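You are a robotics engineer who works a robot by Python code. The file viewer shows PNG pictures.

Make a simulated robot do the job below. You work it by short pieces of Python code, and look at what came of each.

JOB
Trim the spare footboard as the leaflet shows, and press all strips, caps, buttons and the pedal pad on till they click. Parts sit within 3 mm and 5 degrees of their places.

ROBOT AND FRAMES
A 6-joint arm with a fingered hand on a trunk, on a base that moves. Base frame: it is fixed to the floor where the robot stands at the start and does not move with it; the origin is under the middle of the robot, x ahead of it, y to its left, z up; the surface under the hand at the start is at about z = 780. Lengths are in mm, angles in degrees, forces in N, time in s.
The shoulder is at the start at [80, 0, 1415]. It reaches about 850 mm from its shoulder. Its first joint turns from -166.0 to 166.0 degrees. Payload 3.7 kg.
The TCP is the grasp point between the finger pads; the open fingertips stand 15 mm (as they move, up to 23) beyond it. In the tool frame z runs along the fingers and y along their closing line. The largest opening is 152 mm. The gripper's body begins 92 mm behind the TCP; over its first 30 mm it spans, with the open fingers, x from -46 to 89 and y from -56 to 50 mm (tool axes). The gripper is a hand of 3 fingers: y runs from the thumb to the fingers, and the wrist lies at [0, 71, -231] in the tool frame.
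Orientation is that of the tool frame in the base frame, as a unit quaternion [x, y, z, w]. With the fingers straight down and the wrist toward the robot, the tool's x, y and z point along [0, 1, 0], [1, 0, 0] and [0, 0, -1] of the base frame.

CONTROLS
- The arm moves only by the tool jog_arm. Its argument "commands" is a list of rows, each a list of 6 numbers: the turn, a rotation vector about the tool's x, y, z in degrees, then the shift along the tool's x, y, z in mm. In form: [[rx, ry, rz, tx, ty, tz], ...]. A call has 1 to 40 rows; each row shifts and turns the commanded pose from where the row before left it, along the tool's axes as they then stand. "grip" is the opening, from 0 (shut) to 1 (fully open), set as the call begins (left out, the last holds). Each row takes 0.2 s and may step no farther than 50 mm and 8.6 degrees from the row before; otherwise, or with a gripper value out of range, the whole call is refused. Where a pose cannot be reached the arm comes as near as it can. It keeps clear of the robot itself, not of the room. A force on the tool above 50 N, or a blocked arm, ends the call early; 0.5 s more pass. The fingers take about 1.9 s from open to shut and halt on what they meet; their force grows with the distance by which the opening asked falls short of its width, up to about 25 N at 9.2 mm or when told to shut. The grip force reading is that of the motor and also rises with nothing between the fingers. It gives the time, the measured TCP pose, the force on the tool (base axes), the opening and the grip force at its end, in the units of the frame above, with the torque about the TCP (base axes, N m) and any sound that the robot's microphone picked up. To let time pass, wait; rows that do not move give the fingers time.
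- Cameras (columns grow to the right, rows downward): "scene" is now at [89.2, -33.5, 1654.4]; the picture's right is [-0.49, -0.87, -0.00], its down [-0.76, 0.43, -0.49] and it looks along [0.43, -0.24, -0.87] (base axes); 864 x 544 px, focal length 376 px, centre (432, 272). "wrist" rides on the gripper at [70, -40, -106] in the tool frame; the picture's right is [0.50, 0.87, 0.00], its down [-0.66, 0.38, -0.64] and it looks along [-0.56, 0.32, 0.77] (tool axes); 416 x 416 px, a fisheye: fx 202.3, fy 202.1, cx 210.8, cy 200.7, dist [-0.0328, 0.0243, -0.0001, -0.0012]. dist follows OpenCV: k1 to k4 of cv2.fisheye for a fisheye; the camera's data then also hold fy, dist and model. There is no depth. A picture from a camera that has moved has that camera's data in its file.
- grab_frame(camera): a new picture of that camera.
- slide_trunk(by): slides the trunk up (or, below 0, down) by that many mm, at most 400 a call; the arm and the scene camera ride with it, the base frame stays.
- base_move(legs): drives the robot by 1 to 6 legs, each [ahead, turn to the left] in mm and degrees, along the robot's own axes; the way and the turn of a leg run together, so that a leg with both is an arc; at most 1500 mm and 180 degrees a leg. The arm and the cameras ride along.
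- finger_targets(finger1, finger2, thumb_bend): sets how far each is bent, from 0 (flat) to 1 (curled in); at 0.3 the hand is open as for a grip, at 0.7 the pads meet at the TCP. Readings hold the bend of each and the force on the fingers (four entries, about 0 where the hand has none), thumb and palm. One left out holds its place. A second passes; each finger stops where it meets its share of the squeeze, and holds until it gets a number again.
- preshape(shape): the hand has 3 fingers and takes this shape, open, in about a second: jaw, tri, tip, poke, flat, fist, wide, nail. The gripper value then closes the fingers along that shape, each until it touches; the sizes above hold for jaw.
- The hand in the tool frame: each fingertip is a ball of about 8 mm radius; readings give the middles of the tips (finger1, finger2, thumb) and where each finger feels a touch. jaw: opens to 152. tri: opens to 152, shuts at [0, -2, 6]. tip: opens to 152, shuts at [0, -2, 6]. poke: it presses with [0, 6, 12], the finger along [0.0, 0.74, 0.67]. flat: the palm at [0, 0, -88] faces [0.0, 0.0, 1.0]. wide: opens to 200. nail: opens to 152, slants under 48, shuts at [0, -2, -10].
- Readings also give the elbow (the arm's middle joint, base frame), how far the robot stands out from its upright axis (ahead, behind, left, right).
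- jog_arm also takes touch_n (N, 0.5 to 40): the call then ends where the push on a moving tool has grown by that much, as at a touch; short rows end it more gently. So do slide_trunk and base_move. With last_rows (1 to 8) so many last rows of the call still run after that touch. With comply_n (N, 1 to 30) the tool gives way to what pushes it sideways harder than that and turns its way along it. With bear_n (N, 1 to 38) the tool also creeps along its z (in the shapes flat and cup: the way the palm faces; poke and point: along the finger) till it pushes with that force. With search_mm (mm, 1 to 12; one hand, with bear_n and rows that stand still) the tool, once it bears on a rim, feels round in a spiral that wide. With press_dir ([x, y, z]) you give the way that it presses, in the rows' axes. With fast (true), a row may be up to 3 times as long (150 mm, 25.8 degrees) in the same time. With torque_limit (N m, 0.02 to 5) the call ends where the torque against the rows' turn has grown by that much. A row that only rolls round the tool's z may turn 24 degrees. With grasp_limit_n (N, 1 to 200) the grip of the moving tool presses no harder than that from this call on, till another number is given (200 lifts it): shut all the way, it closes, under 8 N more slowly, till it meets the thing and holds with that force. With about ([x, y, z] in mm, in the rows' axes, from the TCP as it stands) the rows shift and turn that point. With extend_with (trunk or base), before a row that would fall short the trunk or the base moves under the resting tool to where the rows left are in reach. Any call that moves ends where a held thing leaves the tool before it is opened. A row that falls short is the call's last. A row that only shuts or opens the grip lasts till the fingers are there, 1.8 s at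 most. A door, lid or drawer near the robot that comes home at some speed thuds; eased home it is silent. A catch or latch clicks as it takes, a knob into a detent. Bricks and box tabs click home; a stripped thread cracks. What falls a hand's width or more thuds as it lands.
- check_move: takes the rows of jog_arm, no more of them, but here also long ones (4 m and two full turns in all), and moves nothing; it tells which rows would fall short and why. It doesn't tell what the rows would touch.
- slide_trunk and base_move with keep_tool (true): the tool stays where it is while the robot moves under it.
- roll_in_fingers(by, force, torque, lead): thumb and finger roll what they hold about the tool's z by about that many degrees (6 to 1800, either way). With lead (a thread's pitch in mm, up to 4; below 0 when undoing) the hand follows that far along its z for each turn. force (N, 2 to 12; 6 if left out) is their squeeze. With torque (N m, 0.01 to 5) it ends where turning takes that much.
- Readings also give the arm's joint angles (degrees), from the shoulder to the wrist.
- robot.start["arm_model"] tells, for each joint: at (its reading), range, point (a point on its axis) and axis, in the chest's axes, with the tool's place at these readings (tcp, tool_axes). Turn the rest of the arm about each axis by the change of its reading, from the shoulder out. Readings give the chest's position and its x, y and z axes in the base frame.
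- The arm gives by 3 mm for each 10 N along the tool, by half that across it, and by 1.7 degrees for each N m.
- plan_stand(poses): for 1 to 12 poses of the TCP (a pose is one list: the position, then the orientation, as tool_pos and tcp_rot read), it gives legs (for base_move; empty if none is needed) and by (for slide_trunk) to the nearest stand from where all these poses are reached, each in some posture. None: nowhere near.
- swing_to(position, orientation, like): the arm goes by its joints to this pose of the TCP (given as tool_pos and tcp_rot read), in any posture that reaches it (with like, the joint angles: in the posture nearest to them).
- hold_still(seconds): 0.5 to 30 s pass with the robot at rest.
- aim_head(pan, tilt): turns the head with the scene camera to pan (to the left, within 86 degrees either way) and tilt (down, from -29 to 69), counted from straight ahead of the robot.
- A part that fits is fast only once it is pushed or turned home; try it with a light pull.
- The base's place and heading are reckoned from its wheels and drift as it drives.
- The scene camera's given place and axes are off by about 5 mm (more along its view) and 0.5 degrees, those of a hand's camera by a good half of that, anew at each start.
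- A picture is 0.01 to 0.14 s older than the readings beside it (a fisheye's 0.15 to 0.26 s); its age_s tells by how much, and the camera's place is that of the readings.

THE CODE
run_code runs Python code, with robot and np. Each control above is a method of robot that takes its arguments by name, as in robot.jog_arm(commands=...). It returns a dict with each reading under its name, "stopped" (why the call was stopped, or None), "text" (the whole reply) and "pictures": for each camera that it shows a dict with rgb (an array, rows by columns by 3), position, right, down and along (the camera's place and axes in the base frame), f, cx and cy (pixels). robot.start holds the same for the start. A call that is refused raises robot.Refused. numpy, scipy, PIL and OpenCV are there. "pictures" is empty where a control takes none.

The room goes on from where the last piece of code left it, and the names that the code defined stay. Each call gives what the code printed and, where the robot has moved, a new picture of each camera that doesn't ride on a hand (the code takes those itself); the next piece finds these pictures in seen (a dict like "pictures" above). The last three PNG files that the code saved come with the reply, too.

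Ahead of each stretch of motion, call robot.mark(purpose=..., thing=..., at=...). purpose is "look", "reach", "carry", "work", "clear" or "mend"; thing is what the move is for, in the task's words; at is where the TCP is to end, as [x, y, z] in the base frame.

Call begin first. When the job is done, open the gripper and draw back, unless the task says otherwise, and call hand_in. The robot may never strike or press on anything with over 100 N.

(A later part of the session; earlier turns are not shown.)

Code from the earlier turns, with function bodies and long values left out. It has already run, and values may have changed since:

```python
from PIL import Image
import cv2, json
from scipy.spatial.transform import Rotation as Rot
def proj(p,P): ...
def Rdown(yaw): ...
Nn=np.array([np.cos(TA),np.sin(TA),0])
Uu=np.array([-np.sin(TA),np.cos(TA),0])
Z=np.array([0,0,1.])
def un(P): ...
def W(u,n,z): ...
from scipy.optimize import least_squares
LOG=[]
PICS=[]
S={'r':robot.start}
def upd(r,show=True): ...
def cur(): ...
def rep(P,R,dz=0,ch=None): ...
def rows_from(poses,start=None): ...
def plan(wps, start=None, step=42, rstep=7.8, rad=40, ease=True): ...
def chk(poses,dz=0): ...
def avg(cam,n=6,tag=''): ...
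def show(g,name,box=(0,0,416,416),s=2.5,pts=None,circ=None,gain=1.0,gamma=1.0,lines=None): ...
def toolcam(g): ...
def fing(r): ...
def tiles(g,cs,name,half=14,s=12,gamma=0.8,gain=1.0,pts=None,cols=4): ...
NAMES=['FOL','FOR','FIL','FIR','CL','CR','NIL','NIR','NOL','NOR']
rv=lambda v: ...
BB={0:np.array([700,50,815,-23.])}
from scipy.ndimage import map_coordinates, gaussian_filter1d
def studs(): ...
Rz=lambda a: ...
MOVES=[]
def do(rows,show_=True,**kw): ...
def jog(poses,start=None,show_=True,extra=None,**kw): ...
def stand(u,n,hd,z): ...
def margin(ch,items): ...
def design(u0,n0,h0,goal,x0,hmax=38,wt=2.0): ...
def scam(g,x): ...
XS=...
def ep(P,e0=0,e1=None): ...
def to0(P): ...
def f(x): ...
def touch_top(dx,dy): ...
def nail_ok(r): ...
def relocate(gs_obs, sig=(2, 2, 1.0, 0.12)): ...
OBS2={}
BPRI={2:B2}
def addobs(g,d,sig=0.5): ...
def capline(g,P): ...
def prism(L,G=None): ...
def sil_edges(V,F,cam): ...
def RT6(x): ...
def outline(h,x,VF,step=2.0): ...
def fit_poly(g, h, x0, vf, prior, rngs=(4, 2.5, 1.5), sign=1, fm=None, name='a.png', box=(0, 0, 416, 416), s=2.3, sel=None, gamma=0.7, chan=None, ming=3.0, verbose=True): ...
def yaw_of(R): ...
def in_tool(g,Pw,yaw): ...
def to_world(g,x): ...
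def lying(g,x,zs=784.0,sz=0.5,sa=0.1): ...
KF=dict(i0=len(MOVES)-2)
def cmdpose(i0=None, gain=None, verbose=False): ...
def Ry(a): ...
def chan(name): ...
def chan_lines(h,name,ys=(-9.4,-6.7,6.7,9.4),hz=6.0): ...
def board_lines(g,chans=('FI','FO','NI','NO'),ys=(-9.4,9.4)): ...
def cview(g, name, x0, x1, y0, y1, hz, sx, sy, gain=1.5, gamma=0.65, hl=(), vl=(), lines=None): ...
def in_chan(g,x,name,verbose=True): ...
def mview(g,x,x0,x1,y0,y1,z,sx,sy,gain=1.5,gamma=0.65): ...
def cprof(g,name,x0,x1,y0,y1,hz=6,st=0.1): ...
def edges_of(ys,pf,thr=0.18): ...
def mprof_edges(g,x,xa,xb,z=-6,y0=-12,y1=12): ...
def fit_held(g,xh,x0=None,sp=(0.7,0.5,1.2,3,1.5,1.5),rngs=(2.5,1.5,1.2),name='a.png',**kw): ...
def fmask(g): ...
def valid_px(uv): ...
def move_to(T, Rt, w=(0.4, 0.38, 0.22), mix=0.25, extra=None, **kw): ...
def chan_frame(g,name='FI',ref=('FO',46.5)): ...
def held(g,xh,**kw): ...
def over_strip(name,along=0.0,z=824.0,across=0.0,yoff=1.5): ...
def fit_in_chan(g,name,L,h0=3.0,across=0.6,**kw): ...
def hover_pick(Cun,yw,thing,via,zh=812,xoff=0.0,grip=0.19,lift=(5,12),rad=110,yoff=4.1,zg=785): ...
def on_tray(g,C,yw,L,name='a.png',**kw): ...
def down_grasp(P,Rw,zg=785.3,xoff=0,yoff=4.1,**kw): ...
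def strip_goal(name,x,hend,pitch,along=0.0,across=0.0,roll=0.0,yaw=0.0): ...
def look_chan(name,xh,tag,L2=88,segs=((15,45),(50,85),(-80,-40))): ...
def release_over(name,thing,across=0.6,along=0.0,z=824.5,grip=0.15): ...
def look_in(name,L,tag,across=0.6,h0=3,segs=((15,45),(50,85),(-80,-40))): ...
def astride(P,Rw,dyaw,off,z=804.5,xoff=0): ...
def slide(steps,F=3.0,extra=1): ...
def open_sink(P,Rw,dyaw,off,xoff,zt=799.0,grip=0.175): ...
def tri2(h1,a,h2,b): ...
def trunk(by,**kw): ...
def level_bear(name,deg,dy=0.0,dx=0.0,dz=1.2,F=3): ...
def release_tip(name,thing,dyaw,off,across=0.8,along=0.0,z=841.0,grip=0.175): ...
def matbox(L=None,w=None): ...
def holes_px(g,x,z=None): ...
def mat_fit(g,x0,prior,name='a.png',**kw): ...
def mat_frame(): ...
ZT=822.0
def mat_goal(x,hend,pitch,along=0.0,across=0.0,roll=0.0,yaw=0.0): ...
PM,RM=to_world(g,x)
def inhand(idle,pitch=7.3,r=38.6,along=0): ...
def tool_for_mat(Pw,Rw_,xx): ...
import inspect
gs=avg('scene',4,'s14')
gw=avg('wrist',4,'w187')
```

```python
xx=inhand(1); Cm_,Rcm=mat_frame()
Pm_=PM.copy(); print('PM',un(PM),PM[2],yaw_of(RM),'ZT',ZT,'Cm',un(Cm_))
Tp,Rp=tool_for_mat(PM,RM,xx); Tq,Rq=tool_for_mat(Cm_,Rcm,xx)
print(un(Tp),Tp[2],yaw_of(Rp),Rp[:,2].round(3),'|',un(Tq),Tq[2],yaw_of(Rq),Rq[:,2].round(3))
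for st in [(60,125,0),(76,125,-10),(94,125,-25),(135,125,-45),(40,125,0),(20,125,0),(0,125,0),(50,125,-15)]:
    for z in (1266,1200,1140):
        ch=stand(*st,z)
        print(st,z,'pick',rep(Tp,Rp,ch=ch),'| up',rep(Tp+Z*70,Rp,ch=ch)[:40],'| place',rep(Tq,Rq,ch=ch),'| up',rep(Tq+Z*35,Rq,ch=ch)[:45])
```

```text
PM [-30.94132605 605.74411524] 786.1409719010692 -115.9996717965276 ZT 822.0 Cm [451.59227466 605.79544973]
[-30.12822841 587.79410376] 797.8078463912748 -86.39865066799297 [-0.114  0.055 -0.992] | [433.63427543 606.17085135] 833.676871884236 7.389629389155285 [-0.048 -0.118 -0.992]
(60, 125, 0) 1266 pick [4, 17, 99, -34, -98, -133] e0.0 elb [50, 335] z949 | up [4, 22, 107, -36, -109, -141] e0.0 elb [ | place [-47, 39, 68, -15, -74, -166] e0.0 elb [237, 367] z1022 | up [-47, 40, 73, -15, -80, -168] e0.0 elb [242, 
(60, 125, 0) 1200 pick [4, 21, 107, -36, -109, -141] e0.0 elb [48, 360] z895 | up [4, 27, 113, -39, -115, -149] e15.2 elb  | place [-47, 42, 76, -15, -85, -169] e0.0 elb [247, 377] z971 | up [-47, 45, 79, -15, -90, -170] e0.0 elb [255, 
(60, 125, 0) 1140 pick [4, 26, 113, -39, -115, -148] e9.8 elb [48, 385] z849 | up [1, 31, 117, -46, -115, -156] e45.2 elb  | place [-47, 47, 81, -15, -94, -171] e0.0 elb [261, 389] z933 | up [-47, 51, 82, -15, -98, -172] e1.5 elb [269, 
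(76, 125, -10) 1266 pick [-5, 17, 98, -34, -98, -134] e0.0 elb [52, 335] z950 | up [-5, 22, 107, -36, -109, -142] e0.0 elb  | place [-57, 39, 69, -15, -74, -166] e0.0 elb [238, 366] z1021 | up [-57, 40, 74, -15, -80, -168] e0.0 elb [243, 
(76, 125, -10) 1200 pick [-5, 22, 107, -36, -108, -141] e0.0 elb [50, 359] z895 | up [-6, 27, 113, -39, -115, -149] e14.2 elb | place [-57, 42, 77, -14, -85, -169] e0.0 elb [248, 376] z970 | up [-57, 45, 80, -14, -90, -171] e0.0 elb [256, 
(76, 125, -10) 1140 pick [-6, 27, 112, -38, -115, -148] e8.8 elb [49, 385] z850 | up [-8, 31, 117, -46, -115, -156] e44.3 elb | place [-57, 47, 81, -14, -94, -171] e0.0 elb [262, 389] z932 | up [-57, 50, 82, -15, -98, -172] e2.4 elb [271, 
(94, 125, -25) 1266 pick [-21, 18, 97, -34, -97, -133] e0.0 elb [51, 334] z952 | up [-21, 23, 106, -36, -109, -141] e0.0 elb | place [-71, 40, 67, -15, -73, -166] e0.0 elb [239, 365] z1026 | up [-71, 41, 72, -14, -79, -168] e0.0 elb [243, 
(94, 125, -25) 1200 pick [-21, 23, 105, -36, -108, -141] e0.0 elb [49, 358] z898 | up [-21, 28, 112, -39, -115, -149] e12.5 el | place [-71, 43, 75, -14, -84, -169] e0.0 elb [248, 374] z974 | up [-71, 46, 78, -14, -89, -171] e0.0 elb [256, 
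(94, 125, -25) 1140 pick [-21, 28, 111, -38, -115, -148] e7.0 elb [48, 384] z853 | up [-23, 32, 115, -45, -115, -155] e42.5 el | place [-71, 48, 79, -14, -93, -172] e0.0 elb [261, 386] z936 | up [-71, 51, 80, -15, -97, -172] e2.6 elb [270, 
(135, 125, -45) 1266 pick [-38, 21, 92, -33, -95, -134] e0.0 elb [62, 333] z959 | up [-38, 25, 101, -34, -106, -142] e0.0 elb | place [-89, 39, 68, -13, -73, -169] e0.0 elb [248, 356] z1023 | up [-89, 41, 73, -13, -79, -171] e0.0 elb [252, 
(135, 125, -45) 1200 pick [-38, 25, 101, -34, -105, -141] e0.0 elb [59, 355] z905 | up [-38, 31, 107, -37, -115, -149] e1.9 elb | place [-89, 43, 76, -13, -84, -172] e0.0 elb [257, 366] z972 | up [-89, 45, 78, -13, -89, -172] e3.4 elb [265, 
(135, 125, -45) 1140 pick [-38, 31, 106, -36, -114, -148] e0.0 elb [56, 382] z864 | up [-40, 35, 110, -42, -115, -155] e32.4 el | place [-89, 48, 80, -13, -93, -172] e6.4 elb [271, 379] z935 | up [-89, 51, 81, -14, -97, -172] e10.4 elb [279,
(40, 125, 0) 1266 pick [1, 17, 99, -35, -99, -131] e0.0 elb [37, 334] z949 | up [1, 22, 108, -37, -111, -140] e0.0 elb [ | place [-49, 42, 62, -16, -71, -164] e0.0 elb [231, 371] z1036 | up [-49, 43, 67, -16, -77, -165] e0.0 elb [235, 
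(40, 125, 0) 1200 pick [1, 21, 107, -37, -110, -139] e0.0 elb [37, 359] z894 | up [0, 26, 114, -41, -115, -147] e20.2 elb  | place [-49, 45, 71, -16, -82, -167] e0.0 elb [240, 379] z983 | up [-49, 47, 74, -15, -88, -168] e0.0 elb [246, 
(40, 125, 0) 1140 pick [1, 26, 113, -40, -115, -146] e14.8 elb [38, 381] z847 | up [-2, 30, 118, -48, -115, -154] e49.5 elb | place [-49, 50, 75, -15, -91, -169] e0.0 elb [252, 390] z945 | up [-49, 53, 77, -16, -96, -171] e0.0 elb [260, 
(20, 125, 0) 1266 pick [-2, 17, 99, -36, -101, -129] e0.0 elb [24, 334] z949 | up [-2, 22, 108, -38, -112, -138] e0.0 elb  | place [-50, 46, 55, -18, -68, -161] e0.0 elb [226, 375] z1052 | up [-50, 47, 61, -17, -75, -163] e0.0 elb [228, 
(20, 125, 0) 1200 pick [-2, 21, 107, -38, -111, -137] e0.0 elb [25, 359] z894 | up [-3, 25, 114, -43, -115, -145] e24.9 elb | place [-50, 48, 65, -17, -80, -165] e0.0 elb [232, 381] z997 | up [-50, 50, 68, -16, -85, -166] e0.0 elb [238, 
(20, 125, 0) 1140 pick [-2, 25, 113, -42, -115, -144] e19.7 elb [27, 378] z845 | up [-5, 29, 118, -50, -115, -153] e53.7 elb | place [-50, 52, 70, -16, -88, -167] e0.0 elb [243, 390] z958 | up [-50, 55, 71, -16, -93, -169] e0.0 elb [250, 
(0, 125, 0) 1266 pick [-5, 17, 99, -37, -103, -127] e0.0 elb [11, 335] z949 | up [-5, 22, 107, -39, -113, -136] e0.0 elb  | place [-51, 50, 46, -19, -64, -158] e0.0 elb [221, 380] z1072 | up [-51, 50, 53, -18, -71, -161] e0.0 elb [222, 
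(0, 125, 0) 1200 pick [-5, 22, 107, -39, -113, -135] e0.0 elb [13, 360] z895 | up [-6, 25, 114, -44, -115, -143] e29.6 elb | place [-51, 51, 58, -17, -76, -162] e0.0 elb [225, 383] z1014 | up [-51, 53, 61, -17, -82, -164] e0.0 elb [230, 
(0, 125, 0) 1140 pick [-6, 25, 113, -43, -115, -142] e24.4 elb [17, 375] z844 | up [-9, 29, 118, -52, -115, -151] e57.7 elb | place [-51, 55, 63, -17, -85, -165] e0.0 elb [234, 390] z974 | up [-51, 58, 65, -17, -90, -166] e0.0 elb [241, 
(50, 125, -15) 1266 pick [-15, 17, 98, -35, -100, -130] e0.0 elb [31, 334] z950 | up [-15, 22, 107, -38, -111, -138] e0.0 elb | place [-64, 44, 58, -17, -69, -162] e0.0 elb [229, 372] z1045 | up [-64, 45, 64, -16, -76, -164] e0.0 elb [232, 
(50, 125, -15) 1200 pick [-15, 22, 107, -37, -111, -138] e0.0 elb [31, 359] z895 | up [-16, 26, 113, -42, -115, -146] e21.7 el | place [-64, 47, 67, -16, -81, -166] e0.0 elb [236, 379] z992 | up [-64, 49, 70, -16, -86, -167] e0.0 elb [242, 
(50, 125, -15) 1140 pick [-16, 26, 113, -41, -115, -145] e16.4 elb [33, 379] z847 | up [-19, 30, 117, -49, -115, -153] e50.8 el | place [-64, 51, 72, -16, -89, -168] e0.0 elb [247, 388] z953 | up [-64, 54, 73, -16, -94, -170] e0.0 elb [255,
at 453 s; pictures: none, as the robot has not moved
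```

```python
its={'b1':(-283,722,(782,850),range(-170,-60,15)),'b2':(-396,453,(782,850),range(-200,-80,15)),'b2m':(-380,480,(782,850),range(-200,-80,15)),'pad':(-246,470,(790,860),range(-200,-70,15)),
 'CL':(561.7,604.5,(825,870),range(-90,20,15)),'CR':(341.5,607,(825,870),range(-110,0,15)),'brk':(281,511,(840,875),range(-112,0,15))}
for st in [(60,125,0),(70,125,-10),(80,125,-20),(60,125,-10)]:
    for z in (1266,1220,1170,1130):
        print(st,z,margin(stand(*st,z),its))
```

```text
(60, 125, 0) 1266 [('b1', -15, -65), ('b2', 29, -125), ('b2m', 28, -125), ('pad', 17, -110), ('CL', -27, 15), ('CR', 22, -20), ('brk', 13, -22)]
(60, 125, 0) 1220 [('b1', 11, -80), ('b2', 22, -125), ('b2m', 21, -125), ('pad', 10, -95), ('CL', 8, 15), ('CR', 18, -20), ('brk', 6, -7)]
(60, 125, 0) 1170 [('b1', 17, -80), ('b2', 15, -125), ('b2m', 16, -110), ('pad', 2, -95), ('CL', 14, 0), ('CR', 10, -20), ('brk', -55, -7)]
(60, 125, 0) 1130 [('b1', 22, -95), ('b2', 11, -110), ('b2m', 12, -110), ('pad', -82, -95), ('CL', 19, 0), ('CR', 5, -20), ('brk', -175, -7)]
(70, 125, -10) 1266 [('b1', -12, -65), ('b2', 29, -125), ('b2m', 28, -125), ('pad', 16, -110), ('CL', -39, 15), ('CR', 22, -20), ('brk', 13, -22)]
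(70, 125, -10) 1220 [('b1', 11, -80), ('b2', 22, -125), ('b2m', 21, -125), ('pad', 10, -95), ('CL', 5, 15), ('CR', 18, -20), ('brk', 6, -7)]
(70, 125, -10) 1170 [('b1', 17, -80), ('b2', 15, -125), ('b2m', 16, -110), ('pad', 2, -95), ('CL', 11, 0), ('CR', 11, -20), ('brk', -50, -7)]
(70, 125, -10) 1130 [('b1', 23, -95), ('b2', 12, -110), ('b2m', 12, -110), ('pad', -86, -95), ('CL', 16, 0), ('CR', 5, -20), ('brk', -170, -7)]
(80, 125, -20) 1266 [('b1', -17, -65), ('b2', 28, -125), ('b2m', 27, -125), ('pad', 16, -110), ('CL', -54, 15), ('CR', 23, -20), ('brk', 13, -22)]
(80, 125, -20) 1220 [('b1', 10, -80), ('b2', 21, -125), ('b2m', 20, -125), ('pad', 11, -95), ('CL', -2, 15), ('CR', 19, -20), ('brk', 6, -7)]
(80, 125, -20) 1170 [('b1', 18, -80), ('b2', 14, -125), ('b2m', 17, -110), ('pad', 2, -95), ('CL', 7, 15), ('CR', 11, -20), ('brk', -42, -7)]
(80, 125, -20) 1130 [('b1', 22, -95), ('b2', 12, -110), ('b2m', 12, -110), ('pad', -87, -95), ('CL', 12, 0), ('CR', 6, -20), ('brk', -161, -7)]
(60, 125, -10) 1266 [('b1', 3, -65), ('b2', 27, -125), ('b2m', 26, -125), ('pad', 15, -110), ('CL', -66, 15), ('CR', 23, -20), ('brk', 13, -22)]
(60, 125, -10) 1220 [('b1', 16, -80), ('b2', 20, -125), ('b2m', 20, -110), ('pad', 11, -95), ('CL', -16, 15), ('CR', 19, -20), ('brk', 7, -7)]
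(60, 125, -10) 1170 [('b1', 20, -95), ('b2', 14, -110), ('b2m', 16, -110), ('pad', 1, -95), ('CL', 8, 15), ('CR', 11, -20), ('brk', -41, -7)]
(60, 125, -10) 1130 [('b1', 26, -95), ('b2', 11, -110), ('b2m', 10, -110), ('pad', -103, -95), ('CL', 9, 0), ('CR', 6, -20), ('brk', -160, -7)]
at 453 s; pictures: none, as the robot has not moved
```

```python
legs,T=design(135,125,39,np.array([68,125,-8.]),np.array([-120,-12,100,-35.]),hmax=40,wt=4)
legs,T=design(135,125,39,np.array([68,125,-8.]),np.array([-120,-12,100,-35.]),hmax=40,wt=10)
print(T[::5].round())
b=S['r']['robot x, y, heading']; print(un(np.r_[b[:2],0]),b[2]+22.87)
print([ (k,v) for k,v in OBS2.items()][-3:])
for h_ in LOG:
    pass
print([ (l['time'],l['robot x, y, heading']) for i,l in enumerate(LOG) if i==0 or l['robot x, y, heading']!=LOG[i-1]['robot x, y, heading']])
```

```text
[[-162.6, -3.3], [136.3, -43.8]] [36. -4. -8.] [135. 125.  39.] [ 68.1 124.9  -8.1]
[[-160.8, 1.2], [132.7, -48.4]] [33.  1. -8.] [135. 125.  40.] [ 68.  124.9  -8.2]
[[135. 125.  39.]
 [119. 106.  39.]
 [103.  86.  39.]
 [ 87.  67.  40.]
 [ 71.  47.  40.]
 [ 55.  28.  40.]
 [ 39.   9.  40.]
 [ 42.  13.  35.]
 [ 55.  35.  25.]
 [ 64.  59.  16.]
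 [ 69.  84.   7.]
 [ 69. 110.  -3.]]
[131.82655783 120.32563588] 40.07
[(129, (2, {'FOL': (209.2, 176.9, 0.4), 'FIL': (177.0, 249.4, 0.5), 'CL': (254.3, 278.7, 0.5)})), (139, (2, {'FIL': (206.5, 171.7, 0.4), 'FOL': (206.0, 35.6, 0.6)}))]
[(4.3, [148.6, 39.7, -23.6]), (141.0, [148.6, 39.6, -23.6]), (142.2, [148.6, 39.7, -23.6]), (184.4, [148.6, 39.6, -23.6]), (185.4, [148.6, 39.7, -23.6]), (194.6, [79.6, -109.3, -33.5]), (195.7, [79.6, -109.3, -33.6]), (198.1, [79.6, -109.3, -33.5]), (199.7, [79.6, -109.3, -33.6]), (204.7, [79.6, -109.3, -33.5]), (205.7, [79.6, -109.3, -33.6]), (217.3, [79.6, -109.3, -33.5]), (218.4, [79.6, -109.3, -33.6]), (226.1, [79.6, -109.3, -33.5]), (227.0, [79.6, -109.3, -33.6]), (231.6, [79.6, -109.3, -33.5]), (233.3, [79.6, -109.3, -33.6]), (238.5, [79.6, -109.3, -33.5]), (239.5, [79.6, -109.3, -33.6]), (244.7, [79.6, -109.3, -33.5]), (246.6, [79.6, -109.3, -33.6]), (262.6, [79.6, -109.3, -33.5]), (263.9, [79.6, -109.3, -33.6]), (271.7, [79.6, -109.3, -33.5]), (273.2, [79.6, -109.3, -33.6]), (277.1, [79.6, -109.3, -33.5]), (297.6, [162.2, 74.8, 17.2]), (298.9, [162.1, 74.7, 17.2]), (344.6, [162.0, 74.7, 17.2]), (346.8, [162.1, 74.7, 17.2]), (435.1, [162.0, 74.7, 17.3]), (436.3, [162.1, 74.7, 17.2])]
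at 453 s; pictures: none, as the robot has not moved
```

```python
Th=Tp+Z*55
robot.mark(purpose='mend',thing='mat',at=[float(v) for v in Th.round(0)])
p,R=cur()
ps=plan([(np.r_[p[:2]*0.8+Th[:2]*0.2,Th[2]-12],Rdown(-108)),(Th,Rp)],start=(p,R),rad=30)
o=chk(ps); assert o[:,0].max()<1
r=jog(ps,start=(p,R)); fing(r)
before=S['r']
r=upd(robot.base_move(legs=[[-160,0],[132.5,-47.5]],keep_tool=True)); print(r['text'])
```

```text
max err 0.0 J6min -99 J7 -149..-118 J4min 88 elbow zmin 977 (n 360)
t 454.7 pos [530.2, -255.3, 852.5] un [-29.2 587.7] yaw -86.42 z [-0.1177  0.056  -0.9915] F [0.5, 0.3, 0.1] T [0.01, -0.02, 0.0] w 42.7 gf 0.1 stop None {"joints allow a turn about the tool's z of": [50.0, -20.0]}
   tips [[20.0, 11.9, 7.5], [-19.9, 10.5, 6.5], [-1.0, -42.5, 6.1]] ff [0.0, 0.0, 0.0, 0.0, 0.1, 0.0] bend [0.62, 0.62, 0.52]
t 465.6 pos [534.5, -250.7, 852.6] un [-23.3 589.9] yaw -86.17 z [-0.1137  0.052  -0.9922] F [0.0, -0.3, 0.1] T [0.02, 0.0, -0.02] w 42.7 gf 0.0 stop None {}
time: 465.6
tool_pos: [534.5, -250.7, 852.6]
tcp_rot: [-0.035, 0.997, 0.028, -0.056]
wrist_force: [0.0, -0.3, 0.1]
torque: [0.02, 0.0, -0.02]
gripper_width: 42.7
grip_force: 0.0
shape: fingers
bend: [0.62, 0.62, 0.52]
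finger forces: [0.1, 0.0, 0.0, 0.0, 0.0, 0.0]
fingertips: [[20.0, 11.9, 7.5], [-19.9, 10.5, 6.5], [-1.0, -42.5, 6.1]]
joint angles: [-4.3, 20.8, 0.0, 105.4, -36.1, -107.3, -138.4]
elbow: [345.1, -92.8, 960.3]
trunk travel left (down, up): [-627.0, 213.0]
robot x, y, heading: [137.4, 7.7, -29.3]
stands out: [540.0, 268.0, 304.0, 304.0]
chest position: [137.8, 10.0, 1265.6]
chest axes: [[0.8713, -0.4907, 0.0], [0.4907, 0.8713, 0.0], [0.0, 0.0, 1.0]]
head pan, tilt: [-30.0, 46.1]
at 466 s; pictures: scene
```

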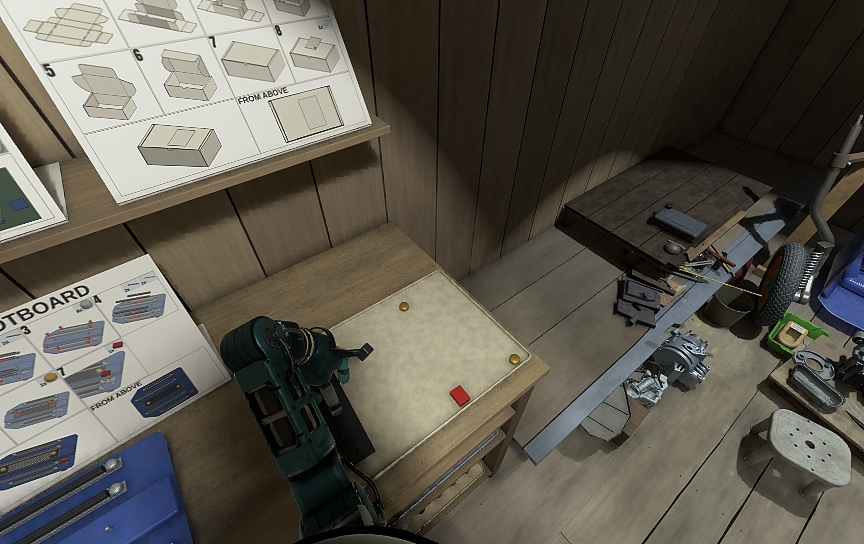

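```python
robot.mark(purpose='look',thing='footboard',at=[float(v) for v in S['r']['tool_pos']])
r=upd(robot.aim_head(pan=16,tilt=46))
MOVES.append(dict(rows=[],kw={'base':1},before={k:v for k,v in before.items() if k!='pictures'},after={k:v for k,v in r.items() if k!='pictures'},npics=len(PICS),nlog=len(LOG))); KF['i0']=len(MOVES)-1
gs_old=gs
gs=avg('scene',6,'s15'); gw=avg('wrist',4,'w188')
h=scam(gs,XS); ST=studs()
prs={n:proj(h,ST[n]+Z*(0 if n in('CL','CR') else 0)) for n in NAMES}
show(gs,'a.png',box=(0,0,864,544),s=1.8,gamma=0.8,pts=list(prs.values()))
show(gw,'b.png',s=2.2,gamma=0.7)
h_old=scam(gs_old,XS); pro={n:proj(h_old,ST[n]) for n in NAMES}
O1=tiles(gs_old,[pro[n] for n in NAMES],None,half=10,s=10,cols=5,pts=list(pro.values())); O2=tiles(gs,[prs[n] for n in NAMES],None,half=10,s=10,cols=5,pts=list(prs.values()))
O=Image.new('RGB',(O1.width,O1.height*2)); O.paste(O1,(0,0)); O.paste(O2,(0,O1.height)); O.save('c.png'); print(NAMES)
```

```text
t 467.2 pos [534.6, -250.7, 852.6] un [-23.2 590. ] yaw -86.28 z [-0.1116  0.0521 -0.9924] F [0.0, -0.2, 0.5] T [0.0, -0.01, 0.02] w 42.7 gf 0.1 stop None {}
['FOL', 'FOR', 'FIL', 'FIR', 'CL', 'CR', 'NIL', 'NIR', 'NOL', 'NOR']
at 467 s; pictures: scene, a.png, b.png, c.png
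```

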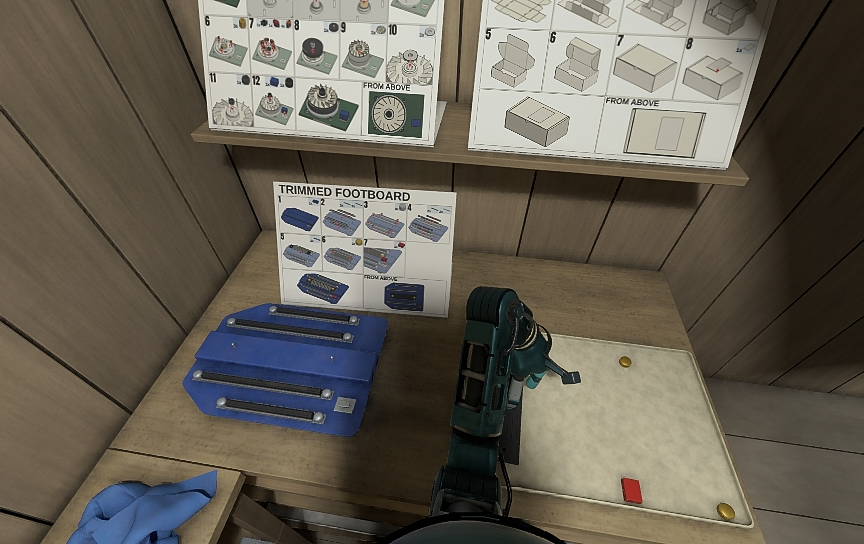

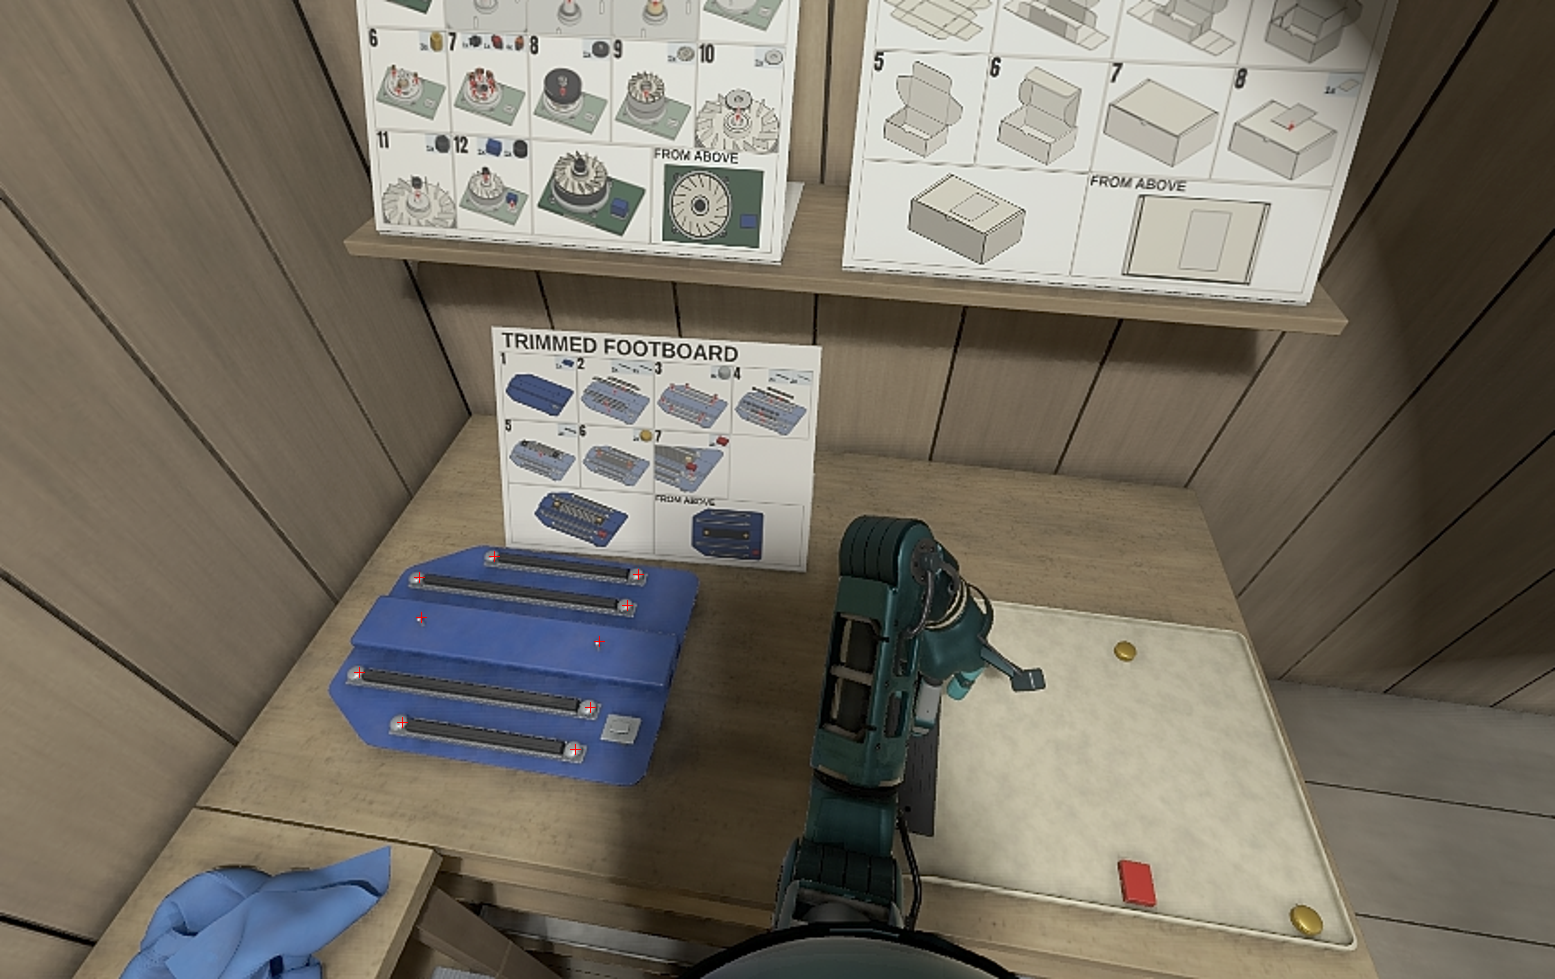

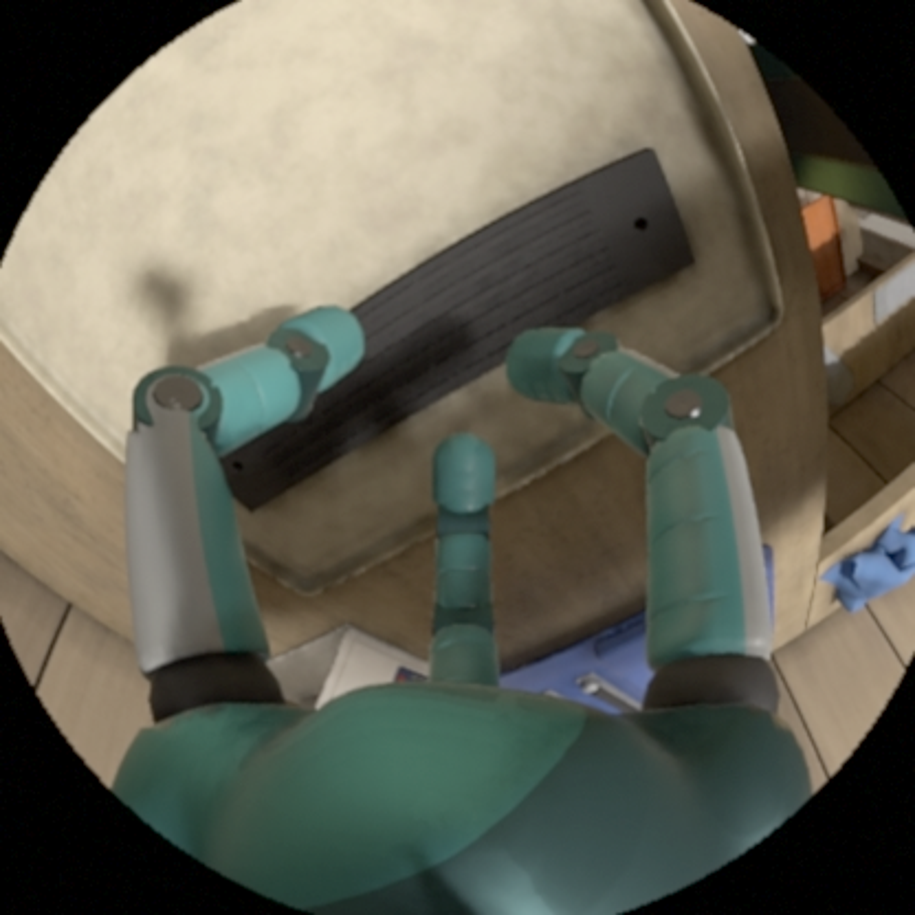

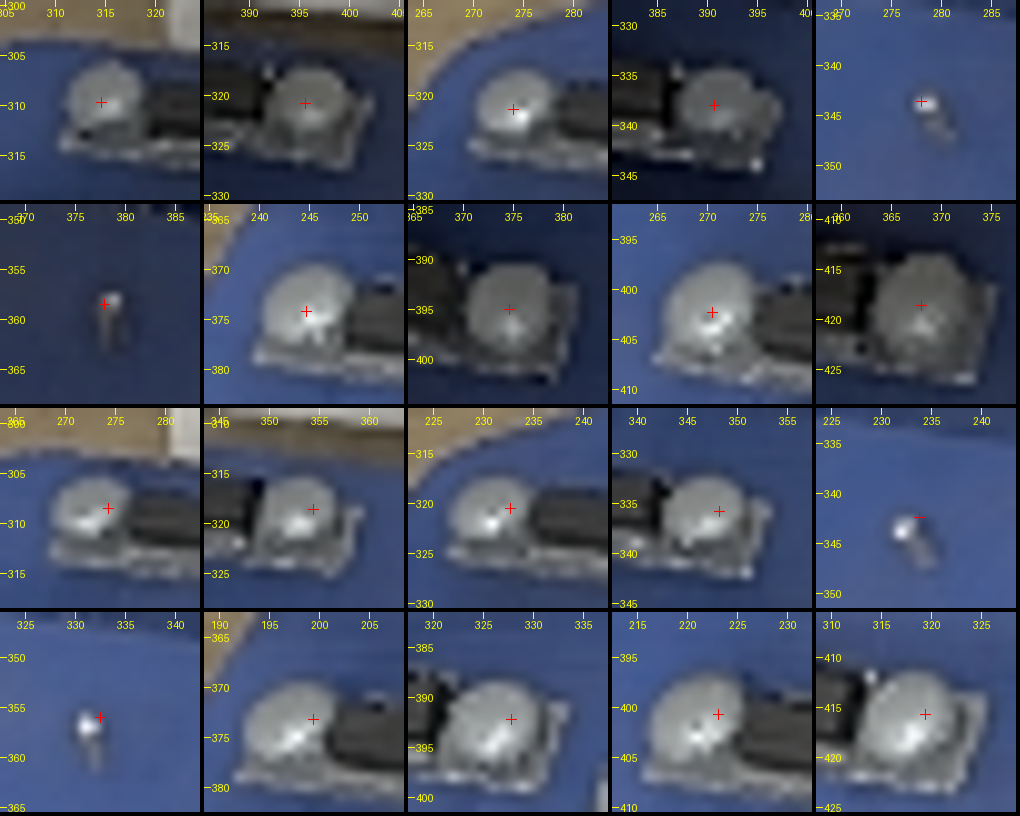

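```python
print({n:round(ST[n][2],1) for n in NAMES})
def orth(g,us,ns,z,x=(0,0,0),c=(450,605)):
    A_,B_=np.meshgrid(us,ns); P=A_[...,None]*Uu+B_[...,None]*Nn+z*Z; C0=W(c[0],c[1],0)
    P=(P-C0)@Rz(x[2]).T+C0+x[0]*Uu+x[1]*Nn
    uv=proj(scam(g,XS),P); im=np.log(g['rgb'].astype(np.float32)+8)
    return np.stack([map_coordinates(cv2.GaussianBlur(im[...,k],(0,0),0.6),[uv[...,1],uv[...,0]],order=3) for k in range(3)],-1)
us=np.arange(240,660,1.5); ns=np.arange(455,750,1.5)
def feat(I):
    c=I[...,2]-I[...,0]; l=I.mean(2)
    return np.stack([c-cv2.GaussianBlur(c,(0,0),5),0.5*(l-cv2.GaussianBlur(l,(0,0),4))],-1)
for z in (808,814,820):
    F0=feat(orth(gs_old,us,ns,z))
    s=least_squares(lambda x:(feat(orth(gs,us,ns,z,x))-F0).ravel(),[3,0,0],loss='soft_l1',f_scale=0.05,x_scale=[1,1,0.3],diff_step=None)
    print(z,s.x.round(2),s.cost)
    if z==814: xr=s.x
# the tray side
us2=np.arange(-440,-200,1.5); ns2=np.arange(420,790,1.5)
F0=feat(orth(gs_old,us2,ns2,790))
s=least_squares(lambda x:(feat(orth(gs,us2,ns2,790,x))-F0).ravel(),xr,loss='soft_l1',f_scale=0.05,x_scale=[1,1,0.3]); print('tray',s.x.round(2))
```

```text
{'FOL': np.float64(813.9), 'FOR': np.float64(813.9), 'FIL': np.float64(813.9), 'FIR': np.float64(813.9), 'CL': np.float64(837.4), 'CR': np.float64(837.4), 'NIL': np.float64(813.9), 'NIR': np.float64(813.9), 'NOL': np.float64(813.9), 'NOR': np.float64(813.9)}
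808 [ 3.52 -1.98  0.3 ] 58.22943993538619
814 [ 2.76 -1.9   0.3 ] 58.14536130398513
820 [ 1.99 -1.83  0.3 ] 57.90387764304877
tray [ 3.28 -2.18  0.3 ]
at 467 s; pictures: none, as the robot has not moved
```

```python
xr=np.array([3.2,-2.0,0.3]); C0=W(450,605,0)
B=BB[2].copy(); P=Rz(xr[2])@(B[:3]*[1,1,0]-C0)+C0+xr[0]*Uu+xr[1]*Nn
BB[3]=np.array([P[0],P[1],B[2],B[3]+xr[2]]); BPRI[3]=BB[3].copy(); EP=3
print({n:un(v).round(1) for n,v in studs().items()})
PM=ep(PM,2,3); RM=Rdown(yaw_of(RM)+0.3); print(un(PM))
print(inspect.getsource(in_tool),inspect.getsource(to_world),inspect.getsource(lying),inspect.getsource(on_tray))
```

```text
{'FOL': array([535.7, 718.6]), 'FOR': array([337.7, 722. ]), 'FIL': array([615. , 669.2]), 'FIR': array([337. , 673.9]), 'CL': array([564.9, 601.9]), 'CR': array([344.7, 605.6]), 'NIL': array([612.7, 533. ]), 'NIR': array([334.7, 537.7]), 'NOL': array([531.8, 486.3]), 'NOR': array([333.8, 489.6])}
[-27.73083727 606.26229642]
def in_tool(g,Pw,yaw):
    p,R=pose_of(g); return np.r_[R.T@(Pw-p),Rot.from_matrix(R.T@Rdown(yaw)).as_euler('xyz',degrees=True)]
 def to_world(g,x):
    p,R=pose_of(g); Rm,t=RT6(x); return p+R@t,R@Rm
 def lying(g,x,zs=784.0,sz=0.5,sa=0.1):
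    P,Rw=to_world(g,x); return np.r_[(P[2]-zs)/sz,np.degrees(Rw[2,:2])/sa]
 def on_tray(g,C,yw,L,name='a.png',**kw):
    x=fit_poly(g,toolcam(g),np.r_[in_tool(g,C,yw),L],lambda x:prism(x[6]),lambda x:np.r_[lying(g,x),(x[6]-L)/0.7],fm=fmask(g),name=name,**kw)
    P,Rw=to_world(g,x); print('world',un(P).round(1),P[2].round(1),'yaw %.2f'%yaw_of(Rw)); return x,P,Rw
at 467 s; pictures: none, as the robot has not moved
```

```python
robot.mark(purpose='mend',thing='mat',at=[float(v) for v in S['r']['tool_pos']])
r=upd(robot.preshape(shape='nail')); fing(r)
g=avg('wrist',6,'w189')
x=mat_fit(g,in_tool(g,PM,yaw_of(RM)),lambda x:lying(g,x,785.0,0.7,0.15))
P,Rw=to_world(g,x); print(un(P).round(1),P[2].round(1),yaw_of(Rw))
```

```text
t 468.1 pos [534.6, -250.7, 852.6] un [-23.2 590. ] yaw -86.17 z [-0.1157  0.0519 -0.9919] F [-0.2, -0.4, -0.1] T [0.02, 0.02, 0.03] w 143.1 gf 0.2 stop None {}
   tips [[70.9, 40.6, 7.0], [-73.0, 40.0, 6.8], [0.3, -82.6, 6.1]] ff [0.0, 0.0, 0.1, 0.0, 0.0, 0.1] bend [0.31, 0.31, 0.32]
fit [-18.66 -14.92  64.59  -0.17  -7.24  29.83] n 179 (ends 3) med -0.01 mad 0.16
[-27.3 605.5] 785.8 -115.83482213743213
at 468 s; pictures: scene, a.png
```

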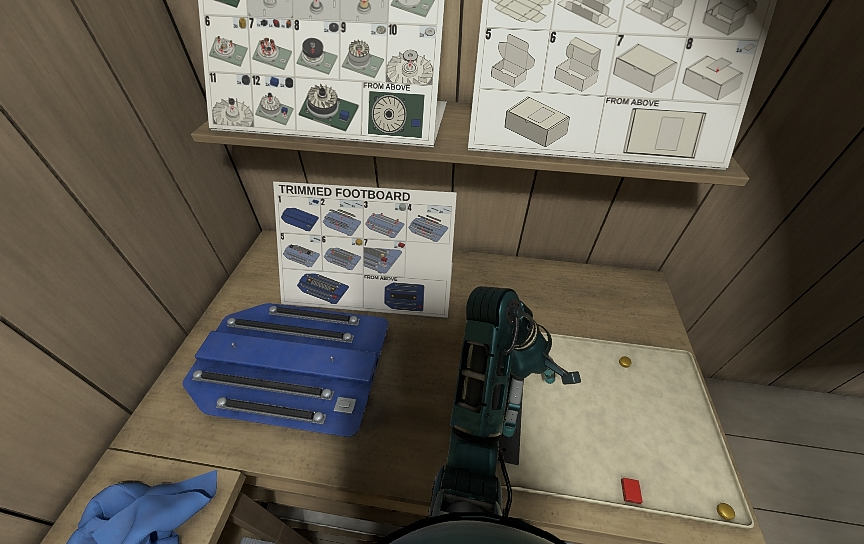

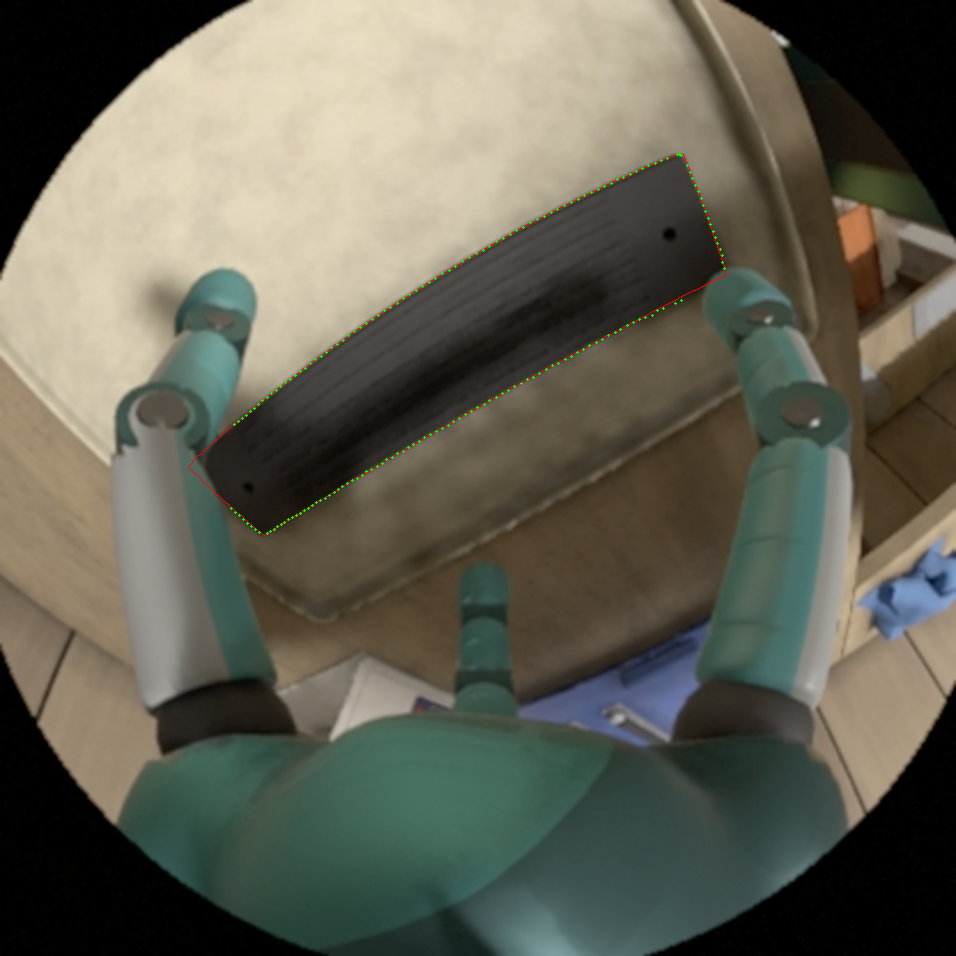

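```python
PM,RM=P.copy(),Rdown(yaw_of(Rw))
xx=inhand(1,pitch=8.0,r=40.0); xx[2]=16.5
Pq=PM.copy(); Pq[2]=785.0
Tg,Rg=tool_for_mat(Pq,RM,xx)
robot.mark(purpose='reach',thing='mat',at=[float(v) for v in Tg.round(0)])
pc,Rc=cmdpose(); print(un(pc),pc[2],un(Tg),Tg[2])
v=np.degrees(Rot.from_matrix(Rg@Rc.T).as_rotvec()); d=Tg-pc
poses=[(pc+np.r_[d[:2]*a,d[2]*b],rv(a*v)@Rc) for a,b in ((0.15,0.07),(0.4,0.22),(0.7,0.44),(0.9,0.66),(1,0.84),(1,0.95),(1,1))]
r=do(rows_from(poses,start=(pc,Rc)),grip=0.432,grasp_limit_n=12); fing(r)
g=avg('wrist',6,'w190')
x=mat_fit(g,in_tool(g,PM,yaw_of(RM)),lambda x:lying(g,x,785.3,0.7,0.15))
def tips_in_mat(x,r=None):
    r=r or S['r']; Rm,t=RT6(x); print('tips in mat',[(Rm.T@(np.array(a)-t)).round(1).tolist() for a in r['fingertips']],'r',[round(np.hypot(a[0],a[1]),1) for a in r['fingertips']],'touch',[None if a is None else (Rm.T@(np.array(a)-t)).round(1).tolist() for a in (r.get('touch') or [])])
tips_in_mat(x)
```

```text
[-23.22444755 590.0070127 ] 852.6 [-26.53554801 587.9793607 ] 804.1227791677326
t 470.1 pos [530.1, -254.6, 806.0] un [-28.6 587.4] yaw -86.10 z [-0.1258  0.0573 -0.9904] F [0.1, 0.1, 0.7] T [0.02, 0.02, 0.0] w 68.2 gf 0.0 stop None {"joints allow a turn about the tool's z of": [30.0, -40.0]}
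   tips [[34.5, 20.1, 0.3], [-34.8, 19.5, 1.9], [0.1, -46.3, 6.5]] ff [0.1, 0.0, 0.0, 0.0, 0.1, 0.0] bend [0.55, 0.54, 0.5]
fit [-17.17  -9.01  15.93  -0.26  -7.94  29.74] n 108 (ends 3) med -0.13 mad 0.20
tips in mat [[56.6, -0.3, -23.7], [-3.1, 33.6, -13.6], [-4.8, -40.9, -9.0]] r [np.float64(39.9), np.float64(39.9), np.float64(46.3)] touch []
at 470 s; pictures: scene, a.png
```

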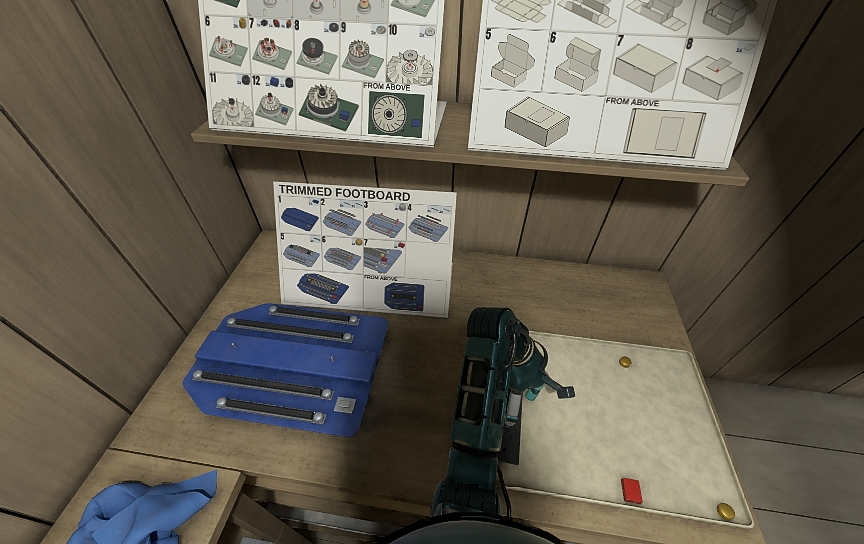

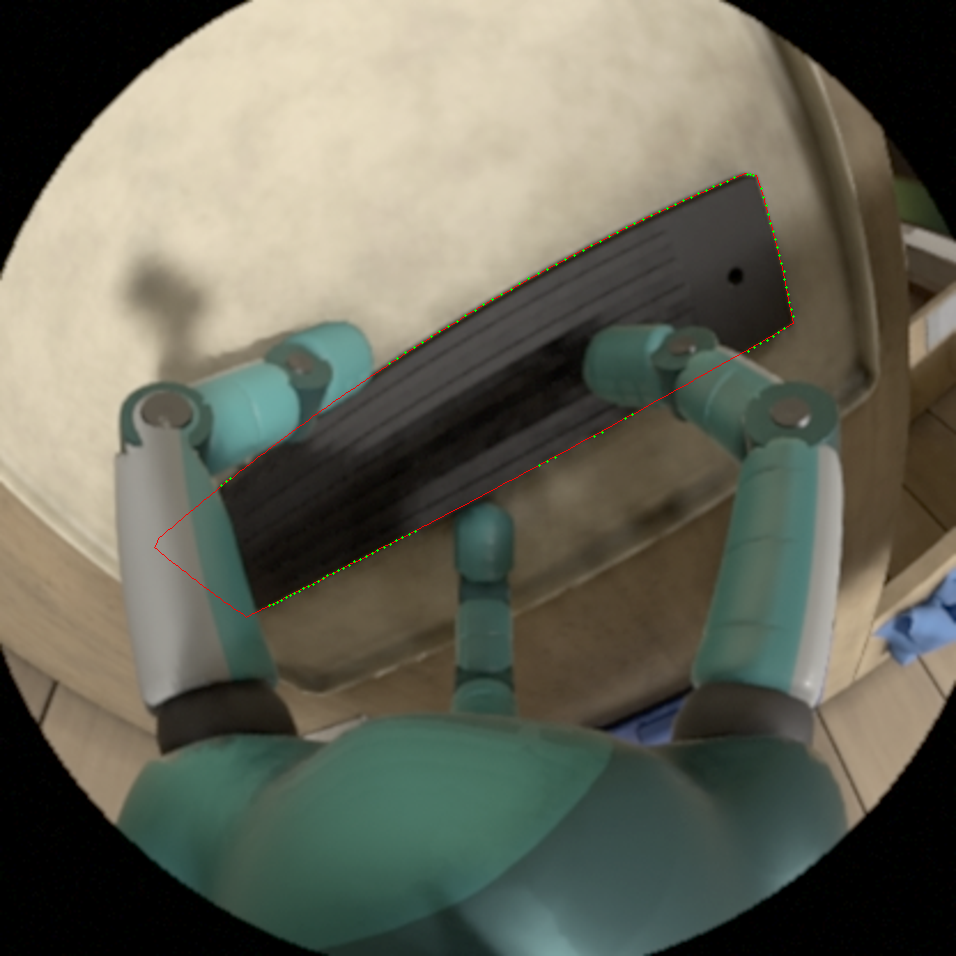

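```python
q_=robot.grab_frame(camera='wrist'); print({k:v for k,v in q_.items() if k not in('pictures','text')})
seenw=set()
for l in LOG:
    if l.get('shape')=='nail' and l.get('touch') is None and 10<l['gripper_width']<100:
        key=tuple(np.ravel(l['fingertips']))
        if key in seenw: continue
        seenw.add(key); print(l['time'],l['gripper_width'],[ (round(float(np.hypot(a[0],a[1])),1),a[2]) for a in l['fingertips']])
```

```text
{'stopped': None, 'taken': ''}
14.4 69.1 [(36.3, -3.7), (36.4, -4.1), (49.1, 5.4)]
15.6 29.5 [(22.9, -10.2), (22.8, -10.3), (22.5, -10.1)]
40.8 38.8 [(28.6, -9.5), (28.2, -9.9), (28.2, -10.0)]
233.3 74.0 [(36.4, -2.2), (39.3, 0.7), (50.8, 5.5)]
235.0 29.0 [(21.8, -10.2), (22.1, -10.0), (23.0, -9.8)]
246.6 21.1 [(17.6, -9.8), (17.1, -10.8), (18.7, -10.1)]
247.3 21.5 [(18.6, -10.0), (18.3, -9.4), (18.7, -10.1)]
273.2 20.9 [(18.6, -9.8), (17.6, -10.1), (18.3, -11.6)]
279.5 10.2 [(14.4, -9.8), (14.2, -10.0), (13.0, -10.3)]
319.1 20.9 [(18.4, -11.4), (18.0, -10.1), (18.3, -10.1)]
325.9 10.1 [(13.9, -9.9), (13.6, -10.1), (13.5, -9.5)]
342.3 20.9 [(19.1, -10.5), (19.1, -10.3), (17.9, -10.3)]
351.8 29.9 [(24.1, -9.7), (23.3, -10.0), (24.2, -9.5)]
364.4 24.5 [(20.6, -10.3), (20.7, -9.2), (20.6, -9.8)]
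371.4 27.5 [(22.5, -10.2), (22.5, -8.9), (22.6, -8.7)]
374.7 20.0 [(20.3, -10.5), (16.0, -8.9), (20.4, -9.2)]
375.5 25.2 [(22.5, -10.4), (21.2, -9.2), (21.1, -9.8)]
386.7 23.8 [(20.7, -9.2), (19.8, -10.0), (20.1, -9.7)]
390.1 47.1 [(30.1, -10.1), (31.5, -10.0), (31.9, -9.1)]
440.6 83.0 [(49.5, 5.6), (49.0, 5.4), (50.4, 6.2)]
445.0 95.7 [(56.7, 7.0), (55.3, 5.8), (55.5, 5.5)]
470.1 68.2 [(39.9, 0.3), (39.9, 1.9), (46.3, 6.5)]
at 470 s; pictures: none, as the robot has not moved
```

```python
for m in MOVES:
    if m['after']['time'] in (14.4,15.6,233.3,235.0,390.1,470.1): print(m['after']['time'],m['before']['time'],m['before']['gripper_width'],len(m['rows']),m['kw'])
print([ (l['time'],l['shape'],l['gripper_width']) for l in LOG if 10<l['time']<16 or 229<l['time']<236])
g2=avg('wrist',6,'w191'); h=toolcam(g2)
def ballline(h,c,r=8):
    c=np.asarray(c,float); d=c-np.asarray(h['position']); L=np.linalg.norm(d); d/=L; a=np.cross(d,[0,0,1.]); a/=np.linalg.norm(a); b=np.cross(d,a); t=np.linspace(0,2*np.pi,40)[:,None]
    return proj(h,c+r*(a*np.cos(t)+b*np.sin(t)))
show(g2,'a.png',box=(110,110,310,290),s=6,gamma=0.7,lines=[ballline(h,t) for t in S['r']['fingertips']]+[ballline(h,[0,-40,1.5])])
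```

```text
233.3 231.6 141.0 5 {'grip': 0.19}
390.1 388.9 0.0 4 {'grip': 0.3}
470.1 468.1 143.1 7 {'grip': 0.432, 'grasp_limit_n': 12}
[(11.1, 'nail', 151.9), (12.8, 'nail', 151.9), (14.4, 'nail', 69.1), (15.6, 'nail', 29.5), (230.7, 'tip', 3.3), (231.6, 'nail', 141.0), (233.3, 'nail', 74.0), (235.0, 'nail', 29.0)]
at 470 s; pictures: a.png
```

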